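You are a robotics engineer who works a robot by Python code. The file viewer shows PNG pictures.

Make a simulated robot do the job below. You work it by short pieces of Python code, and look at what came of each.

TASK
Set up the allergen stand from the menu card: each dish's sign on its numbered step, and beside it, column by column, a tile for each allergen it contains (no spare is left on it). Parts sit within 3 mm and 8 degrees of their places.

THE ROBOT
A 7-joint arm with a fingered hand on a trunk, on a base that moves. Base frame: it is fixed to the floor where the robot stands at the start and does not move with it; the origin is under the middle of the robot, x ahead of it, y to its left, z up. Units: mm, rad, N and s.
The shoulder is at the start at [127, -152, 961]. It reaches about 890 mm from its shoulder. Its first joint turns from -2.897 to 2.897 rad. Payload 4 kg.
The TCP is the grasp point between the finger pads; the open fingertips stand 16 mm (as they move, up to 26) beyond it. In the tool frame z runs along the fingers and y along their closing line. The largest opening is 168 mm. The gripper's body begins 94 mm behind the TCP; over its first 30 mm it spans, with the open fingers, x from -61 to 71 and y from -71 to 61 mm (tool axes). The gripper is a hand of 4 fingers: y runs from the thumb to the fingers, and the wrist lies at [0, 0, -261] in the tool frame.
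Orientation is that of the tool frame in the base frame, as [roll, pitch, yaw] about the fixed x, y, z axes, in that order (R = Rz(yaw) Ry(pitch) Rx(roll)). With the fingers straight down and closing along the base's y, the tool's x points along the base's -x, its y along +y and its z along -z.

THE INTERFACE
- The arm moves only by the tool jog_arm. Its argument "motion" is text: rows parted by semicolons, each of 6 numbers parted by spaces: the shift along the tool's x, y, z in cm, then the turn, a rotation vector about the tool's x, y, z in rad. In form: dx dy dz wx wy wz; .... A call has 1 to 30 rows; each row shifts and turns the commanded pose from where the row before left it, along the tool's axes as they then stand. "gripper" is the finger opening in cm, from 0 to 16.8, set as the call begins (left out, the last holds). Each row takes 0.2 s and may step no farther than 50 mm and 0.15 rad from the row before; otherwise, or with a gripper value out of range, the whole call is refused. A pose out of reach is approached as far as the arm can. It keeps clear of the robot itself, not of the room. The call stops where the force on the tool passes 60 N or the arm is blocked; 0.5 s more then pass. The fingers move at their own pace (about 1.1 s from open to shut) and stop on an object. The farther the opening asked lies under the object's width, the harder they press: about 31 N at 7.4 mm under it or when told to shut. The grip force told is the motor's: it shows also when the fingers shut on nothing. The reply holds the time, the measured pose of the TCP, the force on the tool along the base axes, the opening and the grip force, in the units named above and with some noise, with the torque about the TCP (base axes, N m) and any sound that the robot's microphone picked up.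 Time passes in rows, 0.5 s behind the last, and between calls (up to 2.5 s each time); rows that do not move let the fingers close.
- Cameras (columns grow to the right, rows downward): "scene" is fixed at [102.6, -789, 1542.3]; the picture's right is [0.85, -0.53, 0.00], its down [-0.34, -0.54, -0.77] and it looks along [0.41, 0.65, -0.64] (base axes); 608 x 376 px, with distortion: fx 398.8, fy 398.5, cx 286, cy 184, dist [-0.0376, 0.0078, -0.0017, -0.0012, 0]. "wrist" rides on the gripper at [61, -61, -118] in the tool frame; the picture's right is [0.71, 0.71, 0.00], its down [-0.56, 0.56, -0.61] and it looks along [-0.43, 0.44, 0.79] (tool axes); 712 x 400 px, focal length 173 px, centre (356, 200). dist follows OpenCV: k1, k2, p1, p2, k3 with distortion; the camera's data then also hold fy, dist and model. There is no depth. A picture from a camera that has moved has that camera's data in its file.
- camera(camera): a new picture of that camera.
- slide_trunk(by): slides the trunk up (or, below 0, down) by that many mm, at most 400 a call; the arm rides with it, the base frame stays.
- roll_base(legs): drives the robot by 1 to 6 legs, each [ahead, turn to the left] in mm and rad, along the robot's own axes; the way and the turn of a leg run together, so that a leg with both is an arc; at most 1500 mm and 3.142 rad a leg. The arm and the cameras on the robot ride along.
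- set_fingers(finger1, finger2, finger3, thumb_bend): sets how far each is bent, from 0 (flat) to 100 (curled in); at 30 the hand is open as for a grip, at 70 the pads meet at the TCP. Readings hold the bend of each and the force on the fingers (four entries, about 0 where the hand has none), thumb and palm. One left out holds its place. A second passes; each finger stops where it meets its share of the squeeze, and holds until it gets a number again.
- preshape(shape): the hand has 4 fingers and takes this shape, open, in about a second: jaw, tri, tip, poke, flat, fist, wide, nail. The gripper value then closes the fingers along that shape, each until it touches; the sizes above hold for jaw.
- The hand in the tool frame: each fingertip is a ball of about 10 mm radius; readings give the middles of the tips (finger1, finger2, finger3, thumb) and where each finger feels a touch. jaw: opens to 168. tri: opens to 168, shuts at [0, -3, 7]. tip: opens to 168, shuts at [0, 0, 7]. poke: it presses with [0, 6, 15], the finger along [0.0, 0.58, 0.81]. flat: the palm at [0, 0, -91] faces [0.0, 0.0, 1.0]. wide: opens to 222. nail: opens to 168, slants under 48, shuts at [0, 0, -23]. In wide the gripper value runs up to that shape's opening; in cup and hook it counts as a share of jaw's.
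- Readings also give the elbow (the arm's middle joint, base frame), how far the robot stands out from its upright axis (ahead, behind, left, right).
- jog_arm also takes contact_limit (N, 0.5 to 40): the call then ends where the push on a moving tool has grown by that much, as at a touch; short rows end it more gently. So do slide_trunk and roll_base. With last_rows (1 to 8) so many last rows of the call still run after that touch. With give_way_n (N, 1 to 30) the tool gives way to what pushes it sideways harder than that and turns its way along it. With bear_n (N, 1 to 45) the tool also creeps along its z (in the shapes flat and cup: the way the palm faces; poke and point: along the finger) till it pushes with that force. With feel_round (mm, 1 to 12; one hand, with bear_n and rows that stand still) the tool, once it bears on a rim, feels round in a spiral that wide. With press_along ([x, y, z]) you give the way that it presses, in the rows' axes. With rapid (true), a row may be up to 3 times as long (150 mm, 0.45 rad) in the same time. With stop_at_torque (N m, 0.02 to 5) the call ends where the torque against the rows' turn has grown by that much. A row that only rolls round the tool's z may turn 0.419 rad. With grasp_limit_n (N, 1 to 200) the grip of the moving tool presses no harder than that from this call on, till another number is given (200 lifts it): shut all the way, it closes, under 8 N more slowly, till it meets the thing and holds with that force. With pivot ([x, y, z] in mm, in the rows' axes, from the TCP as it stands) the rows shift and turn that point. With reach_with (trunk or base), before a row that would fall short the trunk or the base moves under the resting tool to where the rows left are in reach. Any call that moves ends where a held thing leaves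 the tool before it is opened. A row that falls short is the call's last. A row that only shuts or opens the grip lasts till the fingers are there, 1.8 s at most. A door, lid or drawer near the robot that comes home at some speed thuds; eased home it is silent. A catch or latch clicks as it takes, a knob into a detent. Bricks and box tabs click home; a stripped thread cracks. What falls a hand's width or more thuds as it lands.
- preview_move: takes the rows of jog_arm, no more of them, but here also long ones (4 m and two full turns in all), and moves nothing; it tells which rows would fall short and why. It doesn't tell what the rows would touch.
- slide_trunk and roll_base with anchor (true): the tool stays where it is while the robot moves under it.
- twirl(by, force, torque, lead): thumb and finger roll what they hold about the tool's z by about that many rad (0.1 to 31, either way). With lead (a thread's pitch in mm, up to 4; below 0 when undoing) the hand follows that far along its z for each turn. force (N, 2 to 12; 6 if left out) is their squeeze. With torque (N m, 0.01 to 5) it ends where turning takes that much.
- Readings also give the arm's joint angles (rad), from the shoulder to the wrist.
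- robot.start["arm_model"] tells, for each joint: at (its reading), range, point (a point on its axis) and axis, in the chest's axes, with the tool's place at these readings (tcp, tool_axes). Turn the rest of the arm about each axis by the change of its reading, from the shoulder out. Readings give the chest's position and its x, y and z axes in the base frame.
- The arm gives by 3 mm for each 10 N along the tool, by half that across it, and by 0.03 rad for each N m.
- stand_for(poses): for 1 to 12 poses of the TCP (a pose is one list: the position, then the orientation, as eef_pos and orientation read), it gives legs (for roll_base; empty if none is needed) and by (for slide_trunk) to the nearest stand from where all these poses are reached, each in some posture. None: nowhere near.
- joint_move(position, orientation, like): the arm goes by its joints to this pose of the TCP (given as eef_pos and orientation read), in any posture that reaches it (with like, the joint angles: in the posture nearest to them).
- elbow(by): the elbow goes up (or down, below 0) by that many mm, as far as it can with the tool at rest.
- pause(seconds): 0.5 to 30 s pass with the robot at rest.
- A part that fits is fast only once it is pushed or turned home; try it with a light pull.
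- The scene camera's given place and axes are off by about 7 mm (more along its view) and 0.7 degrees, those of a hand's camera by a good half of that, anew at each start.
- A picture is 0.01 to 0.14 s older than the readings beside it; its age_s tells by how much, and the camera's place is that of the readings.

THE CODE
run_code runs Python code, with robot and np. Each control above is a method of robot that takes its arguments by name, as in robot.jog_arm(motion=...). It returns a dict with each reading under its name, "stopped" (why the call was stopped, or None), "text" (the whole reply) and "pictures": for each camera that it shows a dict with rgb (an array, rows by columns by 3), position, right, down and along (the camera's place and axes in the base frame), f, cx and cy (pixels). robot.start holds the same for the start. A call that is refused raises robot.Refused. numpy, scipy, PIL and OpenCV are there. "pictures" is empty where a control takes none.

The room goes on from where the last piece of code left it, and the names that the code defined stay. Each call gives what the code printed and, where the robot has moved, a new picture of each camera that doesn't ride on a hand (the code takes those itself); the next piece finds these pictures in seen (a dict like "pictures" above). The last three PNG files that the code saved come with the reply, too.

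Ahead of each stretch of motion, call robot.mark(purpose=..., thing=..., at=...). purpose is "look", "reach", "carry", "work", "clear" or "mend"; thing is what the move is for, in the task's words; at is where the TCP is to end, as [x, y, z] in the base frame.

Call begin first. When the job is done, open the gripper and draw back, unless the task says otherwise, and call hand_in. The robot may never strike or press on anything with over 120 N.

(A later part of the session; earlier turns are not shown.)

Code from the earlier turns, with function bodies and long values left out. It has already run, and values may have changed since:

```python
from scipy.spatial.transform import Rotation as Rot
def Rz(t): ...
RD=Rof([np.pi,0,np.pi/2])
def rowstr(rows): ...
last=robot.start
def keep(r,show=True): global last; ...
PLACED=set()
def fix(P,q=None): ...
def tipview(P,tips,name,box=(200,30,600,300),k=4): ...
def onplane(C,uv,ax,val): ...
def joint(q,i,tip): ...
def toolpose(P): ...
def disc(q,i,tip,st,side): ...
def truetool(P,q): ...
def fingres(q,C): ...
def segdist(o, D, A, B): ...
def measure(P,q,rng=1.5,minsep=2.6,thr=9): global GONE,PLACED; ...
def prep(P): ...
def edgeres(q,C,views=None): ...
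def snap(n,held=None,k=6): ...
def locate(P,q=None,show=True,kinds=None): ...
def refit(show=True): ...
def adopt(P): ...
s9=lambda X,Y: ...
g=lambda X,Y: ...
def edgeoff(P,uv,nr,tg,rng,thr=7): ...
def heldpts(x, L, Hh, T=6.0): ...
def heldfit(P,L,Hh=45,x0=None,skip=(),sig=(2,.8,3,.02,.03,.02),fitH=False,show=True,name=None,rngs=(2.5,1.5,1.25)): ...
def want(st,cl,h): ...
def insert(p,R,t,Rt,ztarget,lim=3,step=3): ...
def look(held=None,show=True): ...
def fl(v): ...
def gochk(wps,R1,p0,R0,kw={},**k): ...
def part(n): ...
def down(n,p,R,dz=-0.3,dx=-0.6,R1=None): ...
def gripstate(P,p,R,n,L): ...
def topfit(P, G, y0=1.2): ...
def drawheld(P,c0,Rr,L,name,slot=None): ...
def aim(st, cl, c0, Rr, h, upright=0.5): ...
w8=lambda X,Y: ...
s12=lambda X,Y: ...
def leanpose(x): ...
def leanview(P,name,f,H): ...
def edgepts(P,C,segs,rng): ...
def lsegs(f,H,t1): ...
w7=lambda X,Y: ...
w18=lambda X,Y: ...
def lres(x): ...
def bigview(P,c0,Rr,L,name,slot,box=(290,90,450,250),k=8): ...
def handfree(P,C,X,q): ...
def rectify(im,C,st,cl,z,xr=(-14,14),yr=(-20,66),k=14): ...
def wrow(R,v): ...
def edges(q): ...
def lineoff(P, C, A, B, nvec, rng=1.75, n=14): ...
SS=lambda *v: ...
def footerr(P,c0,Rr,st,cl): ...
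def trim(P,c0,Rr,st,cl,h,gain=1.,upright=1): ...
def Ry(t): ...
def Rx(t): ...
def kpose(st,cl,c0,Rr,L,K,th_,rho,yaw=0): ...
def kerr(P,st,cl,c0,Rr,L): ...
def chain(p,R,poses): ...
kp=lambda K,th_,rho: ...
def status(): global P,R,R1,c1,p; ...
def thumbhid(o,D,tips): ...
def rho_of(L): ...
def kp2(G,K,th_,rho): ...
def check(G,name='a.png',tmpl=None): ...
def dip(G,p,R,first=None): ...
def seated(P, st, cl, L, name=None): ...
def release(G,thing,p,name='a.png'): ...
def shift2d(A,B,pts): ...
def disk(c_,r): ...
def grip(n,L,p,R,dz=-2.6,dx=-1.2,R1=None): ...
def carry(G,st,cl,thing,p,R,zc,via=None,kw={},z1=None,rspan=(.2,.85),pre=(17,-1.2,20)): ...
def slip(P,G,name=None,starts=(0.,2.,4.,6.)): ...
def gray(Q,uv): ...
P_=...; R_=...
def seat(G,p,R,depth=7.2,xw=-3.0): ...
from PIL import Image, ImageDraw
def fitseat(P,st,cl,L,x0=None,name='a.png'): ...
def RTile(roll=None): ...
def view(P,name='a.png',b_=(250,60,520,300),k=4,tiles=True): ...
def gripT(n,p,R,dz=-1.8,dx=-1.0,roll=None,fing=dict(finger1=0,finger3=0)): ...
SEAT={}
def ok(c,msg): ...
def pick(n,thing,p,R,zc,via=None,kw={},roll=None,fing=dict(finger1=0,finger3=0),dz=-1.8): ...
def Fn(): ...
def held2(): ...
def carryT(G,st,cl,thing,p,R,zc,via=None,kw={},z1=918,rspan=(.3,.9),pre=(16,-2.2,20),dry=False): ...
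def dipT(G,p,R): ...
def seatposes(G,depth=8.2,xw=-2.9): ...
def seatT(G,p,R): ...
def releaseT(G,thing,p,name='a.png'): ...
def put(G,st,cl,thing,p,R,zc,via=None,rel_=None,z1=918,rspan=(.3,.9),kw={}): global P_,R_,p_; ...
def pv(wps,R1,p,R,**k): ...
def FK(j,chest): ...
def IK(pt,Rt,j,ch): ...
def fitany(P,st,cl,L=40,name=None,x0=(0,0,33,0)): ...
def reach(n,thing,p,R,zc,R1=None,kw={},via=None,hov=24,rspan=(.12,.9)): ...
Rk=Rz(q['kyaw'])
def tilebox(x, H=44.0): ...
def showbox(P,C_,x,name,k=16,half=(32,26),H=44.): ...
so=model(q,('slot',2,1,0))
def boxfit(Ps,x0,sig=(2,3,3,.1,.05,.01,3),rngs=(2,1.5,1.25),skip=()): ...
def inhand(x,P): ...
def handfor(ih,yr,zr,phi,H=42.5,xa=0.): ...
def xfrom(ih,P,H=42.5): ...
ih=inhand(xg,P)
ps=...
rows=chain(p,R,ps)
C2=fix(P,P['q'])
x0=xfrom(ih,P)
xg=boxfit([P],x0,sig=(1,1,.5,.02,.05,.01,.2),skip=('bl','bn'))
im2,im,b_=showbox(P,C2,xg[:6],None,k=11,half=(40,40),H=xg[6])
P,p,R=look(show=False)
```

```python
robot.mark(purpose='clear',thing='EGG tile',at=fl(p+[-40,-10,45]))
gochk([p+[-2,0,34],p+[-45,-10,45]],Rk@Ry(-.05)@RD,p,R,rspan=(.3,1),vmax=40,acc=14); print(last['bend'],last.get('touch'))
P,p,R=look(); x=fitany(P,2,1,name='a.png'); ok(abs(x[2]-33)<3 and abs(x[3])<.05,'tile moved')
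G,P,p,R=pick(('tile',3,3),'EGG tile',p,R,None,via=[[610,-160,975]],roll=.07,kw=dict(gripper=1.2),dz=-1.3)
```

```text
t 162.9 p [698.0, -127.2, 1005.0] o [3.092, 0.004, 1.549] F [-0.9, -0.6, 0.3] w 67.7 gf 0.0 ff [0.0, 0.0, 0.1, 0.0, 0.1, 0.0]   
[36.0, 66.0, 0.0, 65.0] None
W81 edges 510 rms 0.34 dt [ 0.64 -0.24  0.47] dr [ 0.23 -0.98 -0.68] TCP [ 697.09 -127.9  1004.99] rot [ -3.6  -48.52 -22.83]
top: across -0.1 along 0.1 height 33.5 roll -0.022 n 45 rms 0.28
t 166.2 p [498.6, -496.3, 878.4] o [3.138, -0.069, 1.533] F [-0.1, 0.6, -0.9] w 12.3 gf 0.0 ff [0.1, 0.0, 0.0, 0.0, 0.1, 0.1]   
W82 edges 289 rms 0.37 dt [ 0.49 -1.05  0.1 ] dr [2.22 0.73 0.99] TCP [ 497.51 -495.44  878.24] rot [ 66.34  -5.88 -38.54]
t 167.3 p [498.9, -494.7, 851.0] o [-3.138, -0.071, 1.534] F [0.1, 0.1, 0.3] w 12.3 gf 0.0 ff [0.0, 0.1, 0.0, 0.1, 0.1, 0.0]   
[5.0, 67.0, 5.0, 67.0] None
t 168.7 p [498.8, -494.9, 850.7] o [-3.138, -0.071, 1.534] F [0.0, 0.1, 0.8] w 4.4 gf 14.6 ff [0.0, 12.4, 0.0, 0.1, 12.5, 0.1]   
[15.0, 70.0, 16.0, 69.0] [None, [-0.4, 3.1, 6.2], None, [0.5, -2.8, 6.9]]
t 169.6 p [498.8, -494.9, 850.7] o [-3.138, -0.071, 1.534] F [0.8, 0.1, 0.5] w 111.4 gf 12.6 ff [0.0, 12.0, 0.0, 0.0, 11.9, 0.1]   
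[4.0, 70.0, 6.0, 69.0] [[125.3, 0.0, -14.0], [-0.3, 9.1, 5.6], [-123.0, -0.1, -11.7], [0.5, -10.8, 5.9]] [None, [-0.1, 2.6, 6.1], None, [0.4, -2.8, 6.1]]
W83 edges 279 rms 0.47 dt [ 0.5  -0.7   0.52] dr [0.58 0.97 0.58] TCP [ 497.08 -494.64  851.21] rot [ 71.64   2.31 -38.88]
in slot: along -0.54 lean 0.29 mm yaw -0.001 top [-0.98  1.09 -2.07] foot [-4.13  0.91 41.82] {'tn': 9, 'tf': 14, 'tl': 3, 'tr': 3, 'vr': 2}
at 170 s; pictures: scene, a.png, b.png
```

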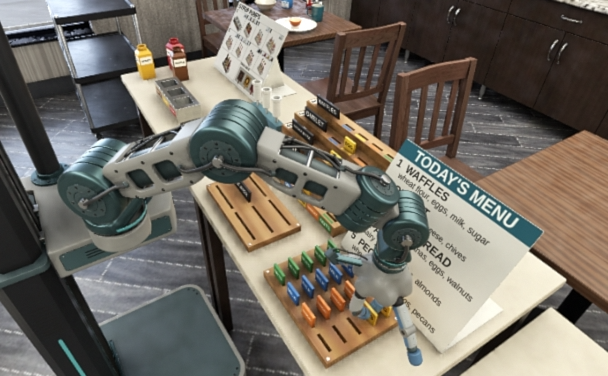

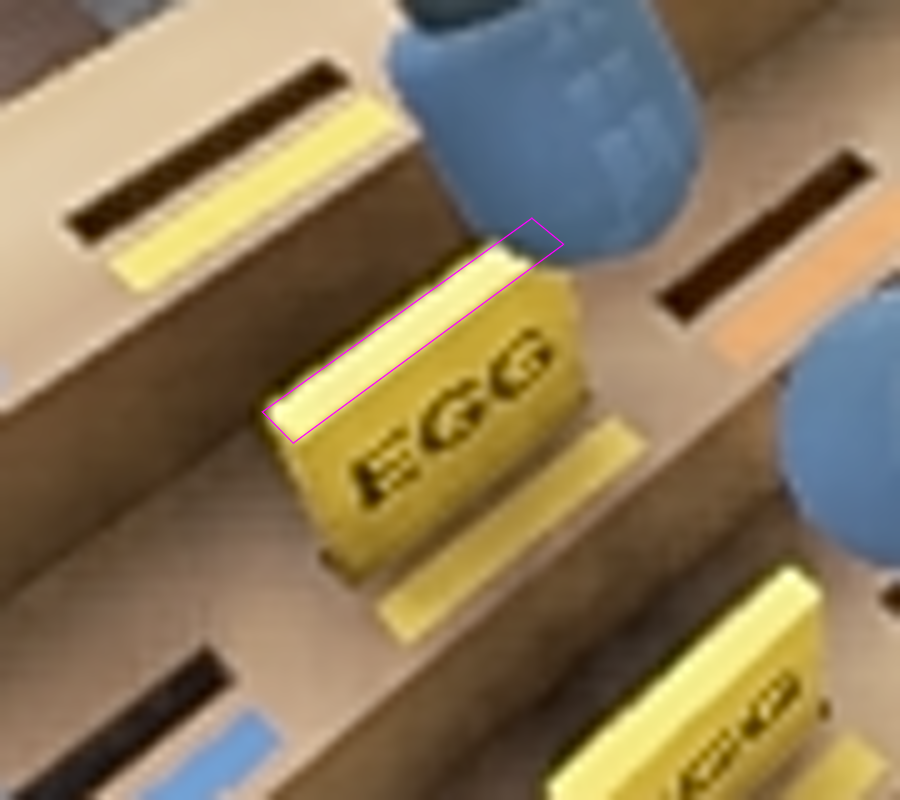

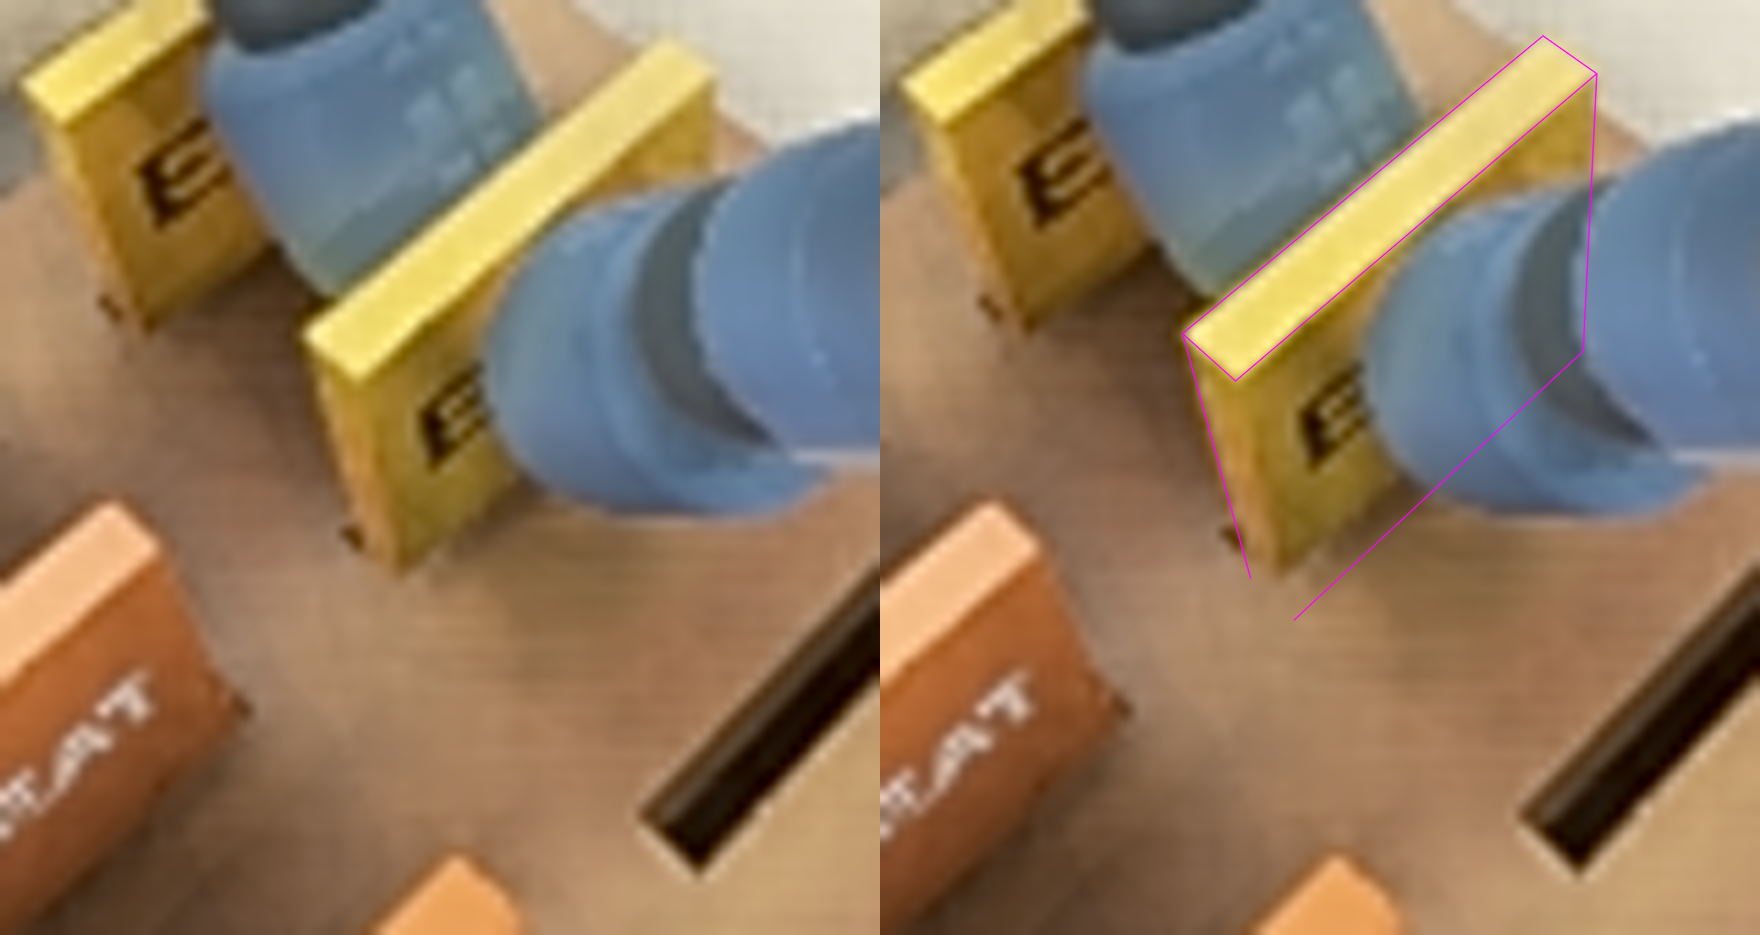

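```python
def releaseT(G,thing,p,name='a.png',w=1.35):
    robot.mark(purpose='clear',thing=thing,at=fl(p+[0,0,35]))
    keep(robot.jog_arm(motion='0 0 0 0 0 0',gripper=w)); PLACED.add((G['st'],G['cl'])); print(last['bend'],last['fingertips'],last.get('touch'))
    P,p,R=look(show=False); SEAT[(G['st'],G['cl'])]=fitseat(P,G['st'],G['cl'],G['L'],[-.2,0,33,0],name); return P,p,R
P,p,R=put(G,1,1,'EGG tile',p,R,1025,via=[[615,-160,990]])
```

```text
t 174.0 p [781.1, -118.6, 1007.0] o [2.838, 0.018, 1.563] F [0.1, 0.9, -0.1] w 109.9 gf 11.4 ff [0.0, 11.4, 0.1, 0.0, 11.5, 0.0]   
[6.0, 70.0, 6.0, 69.0] [None, [0.4, 3.5, 6.1], None, [0.3, -2.8, 6.4]]
W84 edges 430 rms 0.33 dt [-0.07  0.05  0.88] dr [ 2.46 -0.2  -1.49] TCP [ 780.97 -118.74 1005.78] rot [ -18.58 -305.12   -3.63]
slip [-0.04 -0.01 -0.23] [ 4.4   3.03 -1.29] ncc 0.95 top [-1.04  1.12 -2.3 ] foot [-4.06  0.76 41.6 ]
corner [ 3.44 17.6   8.35] pitch,roll,yaw [-297.61  -84.11    1.09]
t 175.2 p [774.9, -119.2, 996.5] o [2.834, 0.03, 1.564] F [0.4, -0.6, -0.1] w 109.9 gf 11.8 ff [0.2, 11.6, 0.0, 0.1, 11.6, 0.0]   
[None, [0.6, 3.5, 6.0], None, [-0.1, -3.2, 6.4]]
W85 edges 415 rms 0.33 dt [ 1.11 -1.01  0.94] dr [ 2.21 -0.57 -0.04] TCP [ 774.69 -118.39  995.74] rot [ -30.82 -308.5    -2.92]
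slip [-0.04 -0.   -0.15] [2.59 4.05 0.96] ncc 0.95 top [-1.06  1.11 -2.21] foot [-4.02  0.82 41.69]
corner [-2.55 17.31 -1.87] pitch,roll,yaw [-303.14  -94.51   -2.34]
t 176.8 p [789.4, -118.7, 988.0] o [3.125, -0.072, 1.552] F [-1.1, -0.2, 0.8] w 109.9 gf 12.3 ff [0.1, 11.4, 0.0, 0.0, 12.0, 0.0]   
[None, [0.1, 2.9, 5.5], None, [0.3, -2.5, 6.0]]
W86 edges 515 rms 0.35 dt [-0.65 -0.22 -0.36] dr [-0.75 -1.96  1.49] TCP [ 788.59 -118.4   988.61] rot [ 71.74 -13.14 -20.07]
slip [-0.18 -0.05 -0.25] [ 25.72 -12.4   -6.53] ncc 0.90 top [-1.06  1.25 -2.33] foot [-4.76 -0.03 41.49]
corner [-2.16 20.98 -8.8 ] pitch,roll,yaw [ 16.89 -12.08  14.51]
t 178.2 p [789.4, -118.7, 987.9] o [3.125, -0.072, 1.552] F [-0.5, -0.8, 0.2] w 11.6 gf 0.1 ff [0.0, 0.0, 0.0, 0.0, 0.0, 0.1]   
[4.0, 67.0, 5.0, 67.0] [[123.8, 0.0, -13.2], [0.3, 15.2, 7.1], [-124.1, -0.3, -11.8], [-0.4, -16.2, 7.2]] None
top: across 0.9 along -0.8 height 32.0 roll 0.005 n 54 rms 0.17
at 178 s; pictures: scene, a.png, c.png, d.png
```

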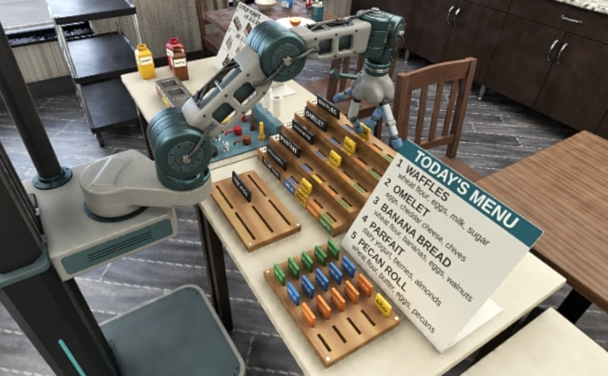

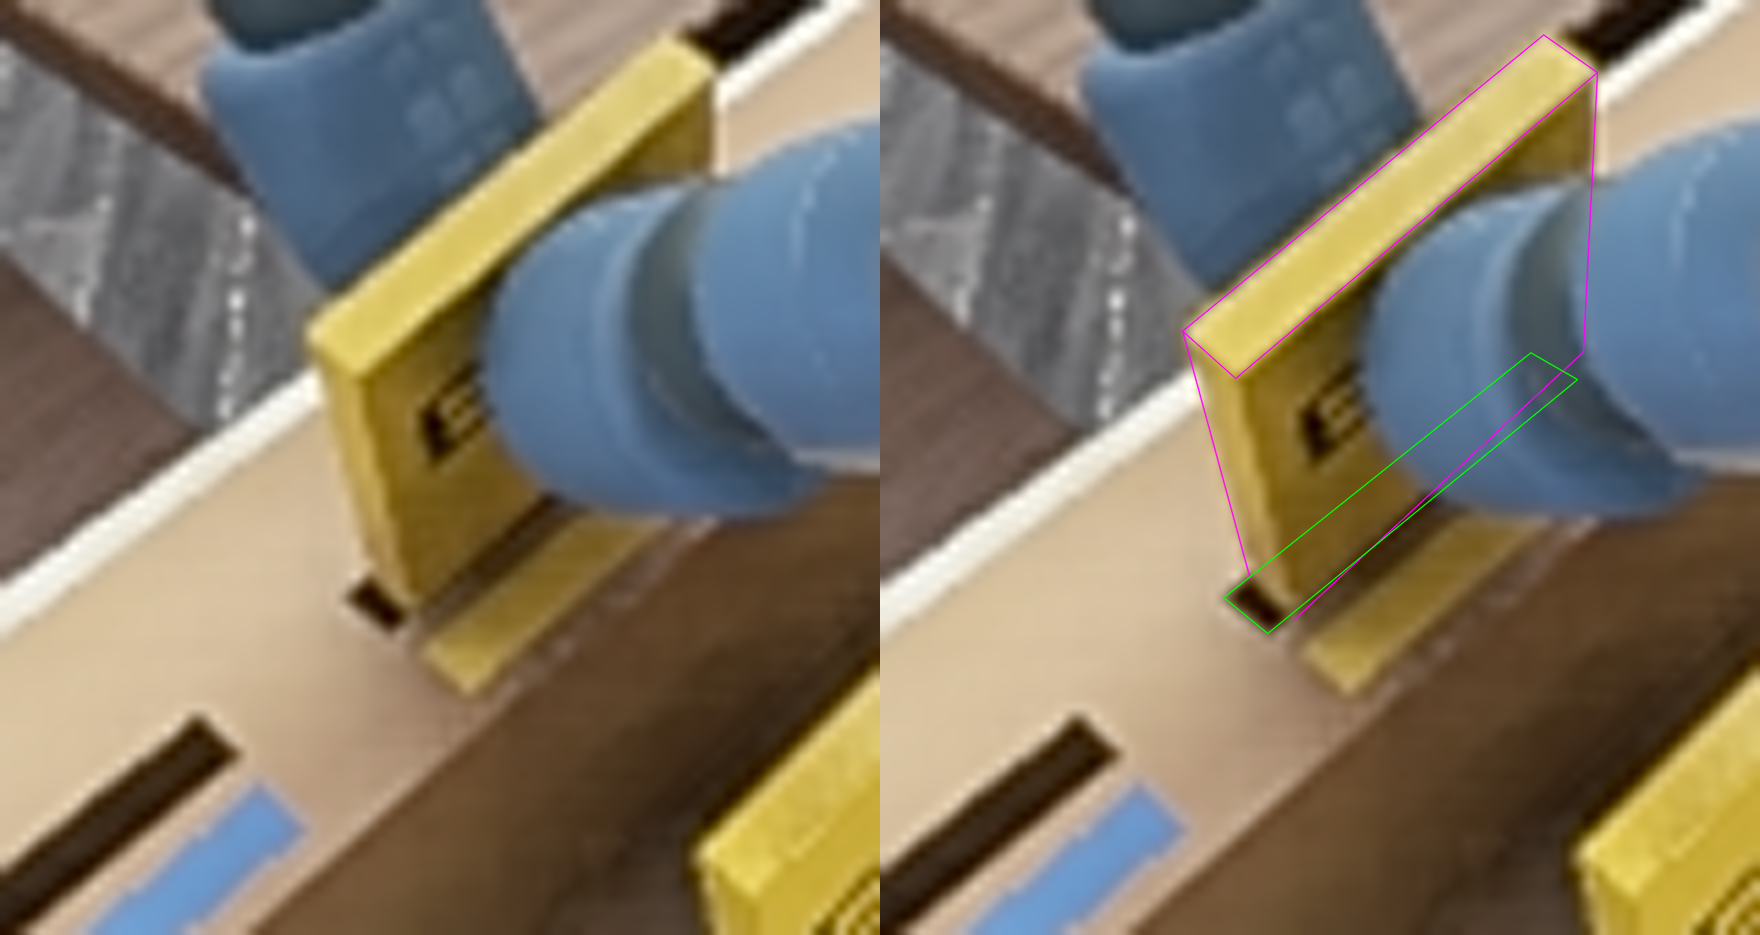

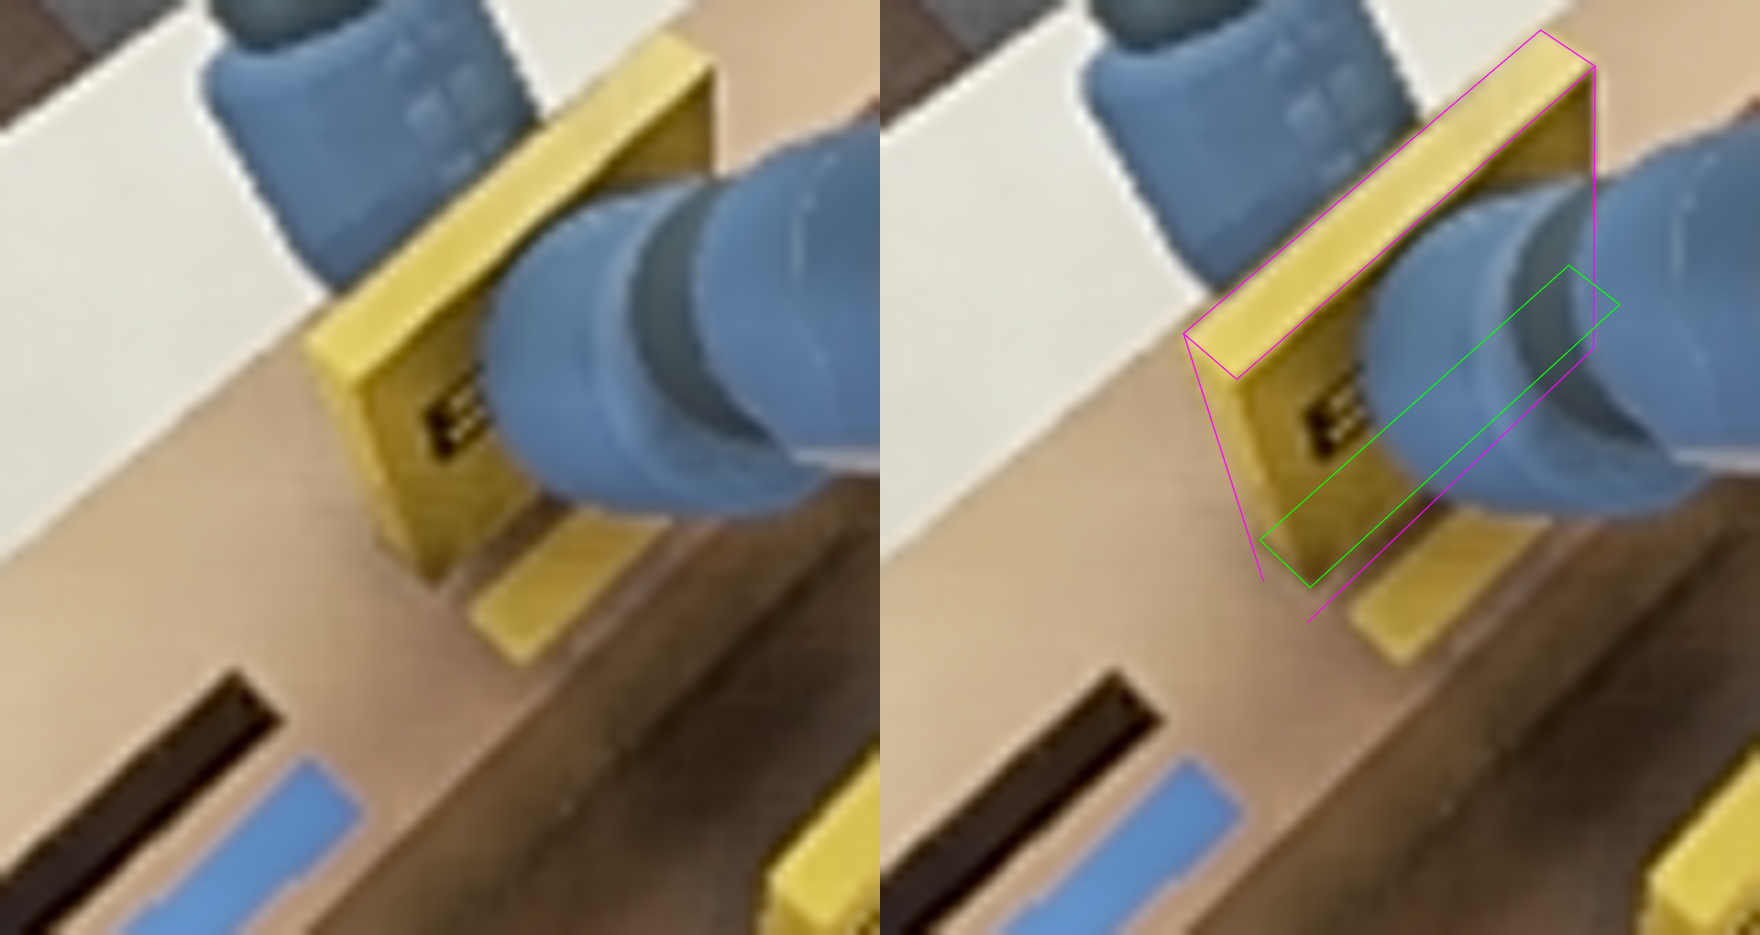

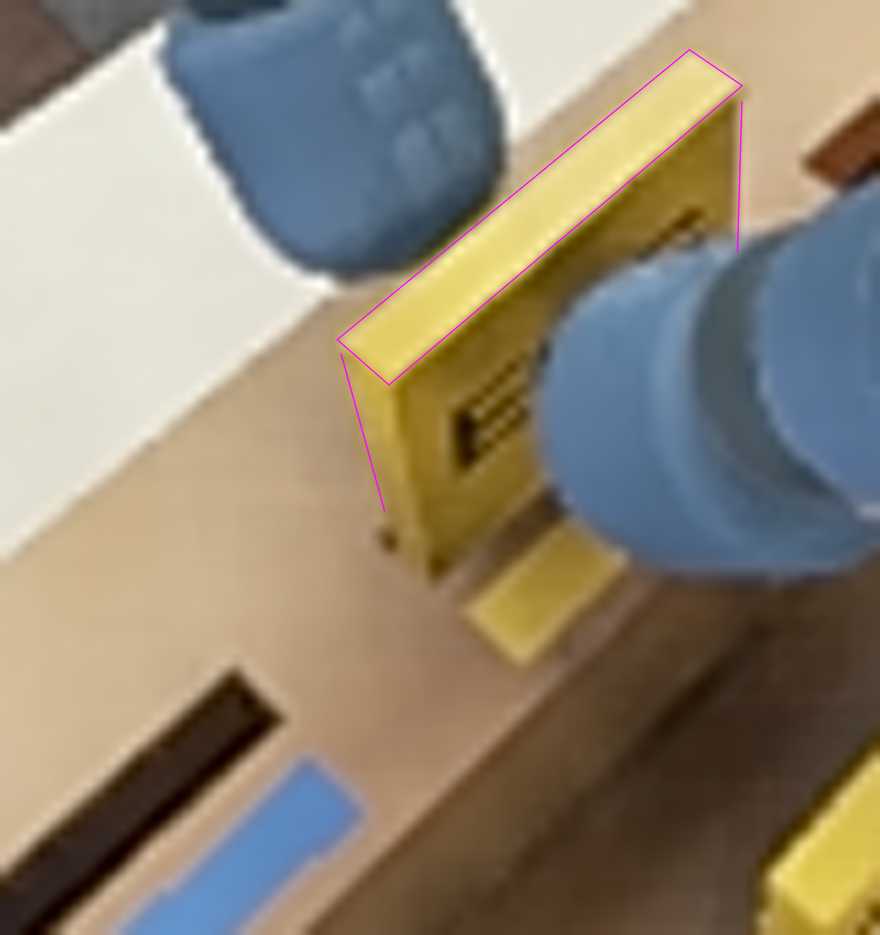

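```python
G,P,p,R=pick(('tile',1,0),'MILK tile',p,R,1022,via=[[610,-155,975]],roll=.07,dz=-1.4)
P,p,R=put(G,5,0,'MILK tile',p,R,922,z1=918)
```

```text
t 181.9 p [394.8, -376.1, 878.0] o [-3.139, -0.068, 1.536] F [0.0, 0.3, 0.5] w 12.8 gf 0.1 ff [0.0, 0.1, 0.0, 0.0, 0.0, 0.1]   
W88 edges 192 rms 0.30 dt [ 0.09 -1.5   0.88] dr [ 4.47 -0.19 -0.46] TCP [ 393.19 -375.1   876.53] rot [ 66.27  -0.63 -36.37]
t 183.1 p [393.4, -375.4, 852.6] o [-3.141, -0.07, 1.529] F [-0.3, 0.1, -0.3] w 12.8 gf 0.0 ff [0.0, 0.0, 0.0, 0.1, 0.0, 0.0]   
[4.0, 67.0, 5.0, 67.0] None
t 184.0 p [393.6, -375.6, 853.0] o [-3.141, -0.07, 1.529] F [0.3, -0.3, 0.3] w 3.0 gf 14.7 ff [0.0, 11.7, 0.0, 0.0, 11.4, 0.0]   
[7.0, 70.0, 8.0, 69.0] [None, [0.3, 3.3, 5.7], None, [-0.1, -2.8, 6.5]]
t 185.0 p [393.6, -375.7, 853.1] o [3.141, -0.07, 1.529] F [0.1, -0.3, 0.6] w 108.0 gf 12.6 ff [0.0, 12.7, 0.0, 0.0, 12.6, 0.0]   
[7.0, 70.0, 6.0, 69.0] [[121.9, -0.1, -9.9], [0.0, 10.8, 5.7], [-122.3, -0.4, -10.8], [0.0, -9.6, 6.5]] [None, [-0.1, 2.8, 5.2], None, [0.4, -3.4, 5.8]]
W89 edges 169 rms 0.30 dt [-0.33 -1.32  1.08] dr [ 2.95 -2.2  -1.52] TCP [ 393.32 -374.92  852.5 ] rot [ 70.21  -3.65 -41.92]
in slot: along -0.86 lean -0.13 mm yaw -0.002 top [-1.22  0.97 -0.79] foot [-4.31  1.02 43.1 ] {'tn': 6, 'tf': 14, 'tl': 3, 'tr': 3, 'vr': 1}
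t 188.7 p [604.6, -56.7, 887.3] o [2.842, 0.02, 1.559] F [0.3, -0.3, -0.4] w 108.3 gf 12.9 ff [0.0, 12.6, 0.0, 0.0, 12.5, 0.0]   
[7.0, 70.0, 6.0, 69.0] [None, [0.1, 3.0, 5.8], None, [-0.2, -3.2, 5.3]]
W90 edges 366 rms 0.36 dt [0.35 0.76 1.32] dr [-0.13 -1.01  1.12] TCP [602.67 -56.64 886.69] rot [ -22.22 -298.47   -7.79]
slip [ 0.04 -0.03  2.89] [-6.49  6.14  1.53] ncc 0.94 top [-1.22  0.89  2.11] foot [-4.04  1.22 46.01]
corner [ 5.12 16.99  5.26] pitch,roll,yaw [-306.82  -83.23   -1.1 ]
Traceback (most recent call last):
  File "code109", line 2, in <module>
    P,p,R=put(G,5,0,'MILK tile',p,R,922,z1=918)
          ~~~^^^^^^^^^^^^^^^^^^^^^^^^^^^^^^^^^^
  File "code92", line 30, in put
    ok(not last['stopped'] and held2() and G['ncc']>.85 and abs(G['now'][0][2]-G['c'][2])<1.2 and G['K'][2]>2,'carry')
    ~~^^^^^^^^^^^^^^^^^^^^^^^^^^^^^^^^^^^^^^^^^^^^^^^^^^^^^^^^^^^^^^^^^^^^^^^^^^^^^^^^^^^^^^^^^^^^^^^^^^^^^^^^^^^^^^^^
  File "code84", line 2, in ok
    if not c: raise Exception('HALT: '+msg)
              ^^^^^^^^^^^^^^^^^^^^^^^^^^^^^
Exception: HALT: carry
at 189 s; pictures: scene, b.png, a.png
```

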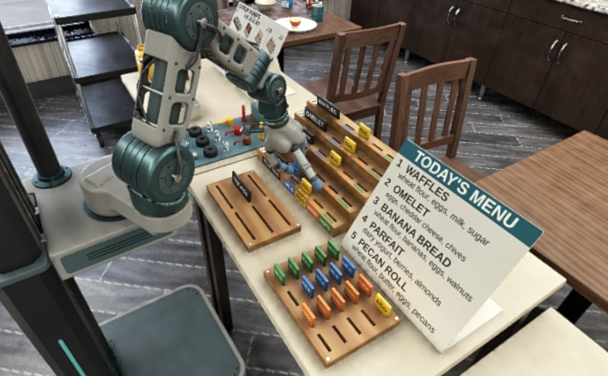

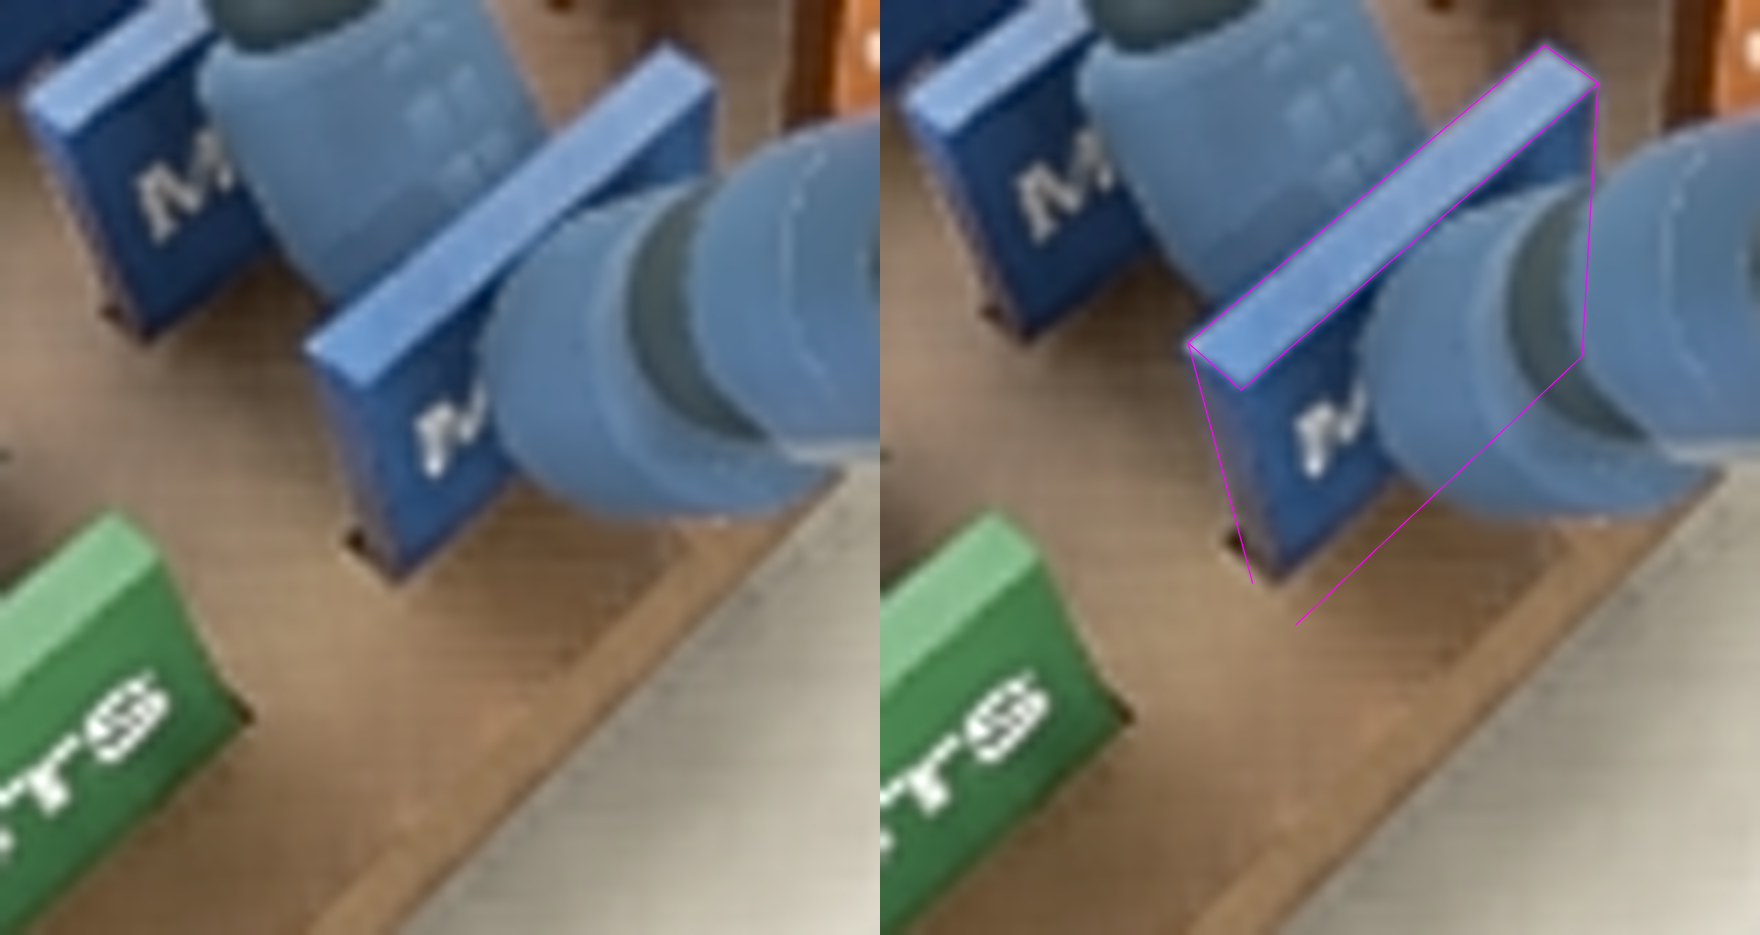

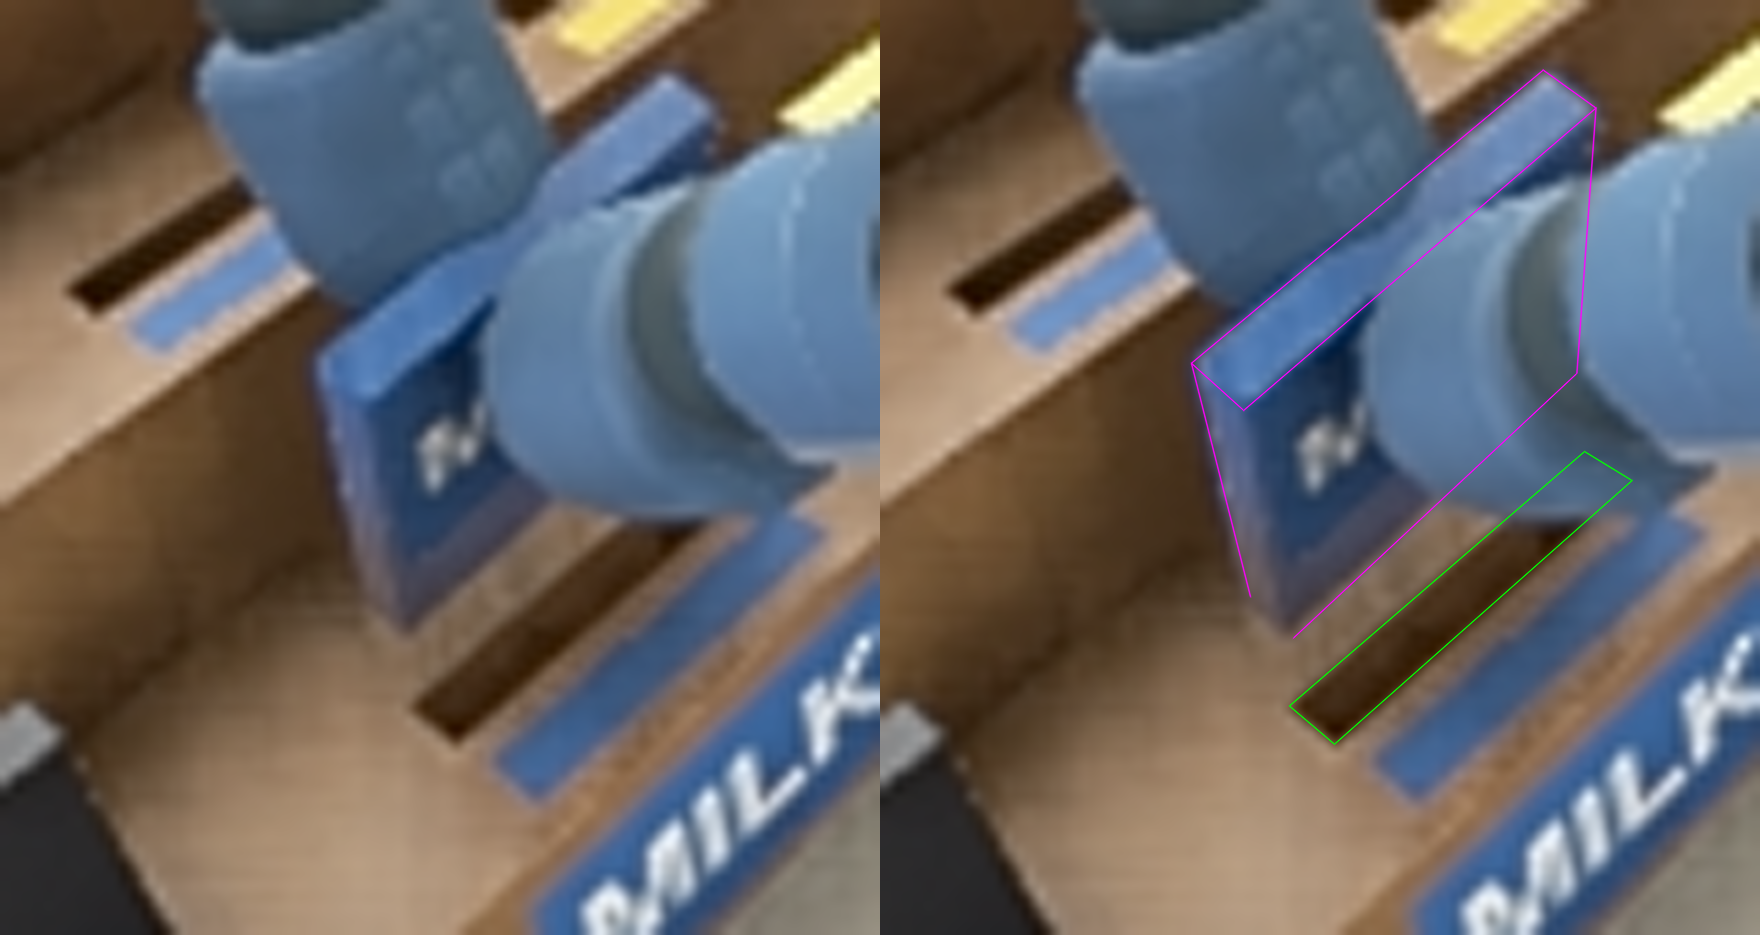

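```python
def finish(G,thing,rel_=None):
    global P_,p_,R_
    P_,p_,R_=dipT(G,p_,R_); K=G['K']
    ok(not last['stopped'] and held2() and G['ncc']>.83 and -4.2<K[0]<-.8 and -3.2<K[1]<.4 and -3.2<K[2]<.3,'dip')
    P_,p_,R_=seatT(G,p_,R_); K=G['K']
    ok(not last['stopped'] and held2() and G['ncc']>.8 and K[2]<-6 and Fn()<3.5 and abs(G['ang'][1])<.05 and abs(G['ang'][0])<.09,'seat')
    P_,p_,R_=(rel_ or releaseT)(G,thing,p_,'d.png')
    return P_,p_,R_
G['c'],G['Rr']=G['now']; G['P']=P_
P,p,R=finish(G,'MILK tile')
```

```text
t 190.1 p [596.7, -55.2, 880.9] o [2.854, 0.026, 1.563] F [0.0, -0.8, -0.5] w 108.3 gf 12.3 ff [0.1, 12.4, 0.0, 0.0, 12.6, 0.0]   
[None, [0.0, 3.1, 5.7], None, [-0.3, -3.7, 6.1]]
W91 edges 378 rms 0.36 dt [-0.62 -0.33 -0.41] dr [ 1.15 -0.5  -0.11] TCP [594.93 -54.53 880.4 ] rot [ -25.2  -285.98   -7.33]
slip [0.01 0.   0.01] [-0.07 -0.26  0.46] ncc 1.00 top [-1.21  0.89  2.12] foot [-4.04  1.23 46.03]
corner [-3.23 18.75 -1.24] pitch,roll,yaw [-294.44  -86.6    -0.68]
t 191.8 p [609.6, -58.4, 872.6] o [3.138, -0.059, 1.545] F [0.0, 0.2, 0.1] w 108.3 gf 13.1 ff [0.1, 13.0, 0.1, 0.0, 13.0, 0.1]   
[None, [-0.2, 2.5, 5.7], None, [0.0, -3.4, 6.7]]
W92 edges 435 rms 0.31 dt [ 1.   -0.4   0.24] dr [ 1.75 -0.07 -0.24] TCP [608.35 -58.22 872.91] rot [ 59.89  -5.85 -23.3 ]
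slip [-0.07 -0.02  0.15] [-8.17 -2.78 -0.61] ncc 0.98 top [-1.27  0.83  2.25] foot [-4.21  1.53 46.15]
corner [-2.44 18.97 -8.95] pitch,roll,yaw [-20.88  -7.02   5.53]
t 193.0 p [609.7, -58.3, 872.7] o [3.139, -0.061, 1.549] F [-0.5, -0.1, -0.4] w 14.1 gf 0.1 ff [0.0, 0.0, 0.0, 0.0, 0.0, 0.0]   
[5.0, 67.0, 5.0, 67.0] [[123.4, 0.0, -11.5], [0.1, 14.9, 6.4], [-123.3, 0.1, -12.7], [0.1, -14.8, 6.0]] None
top: across 0.2 along 0.2 height 32.0 roll -0.007 n 46 rms 0.12
at 193 s; pictures: scene, a.png, c.png, d.png
```

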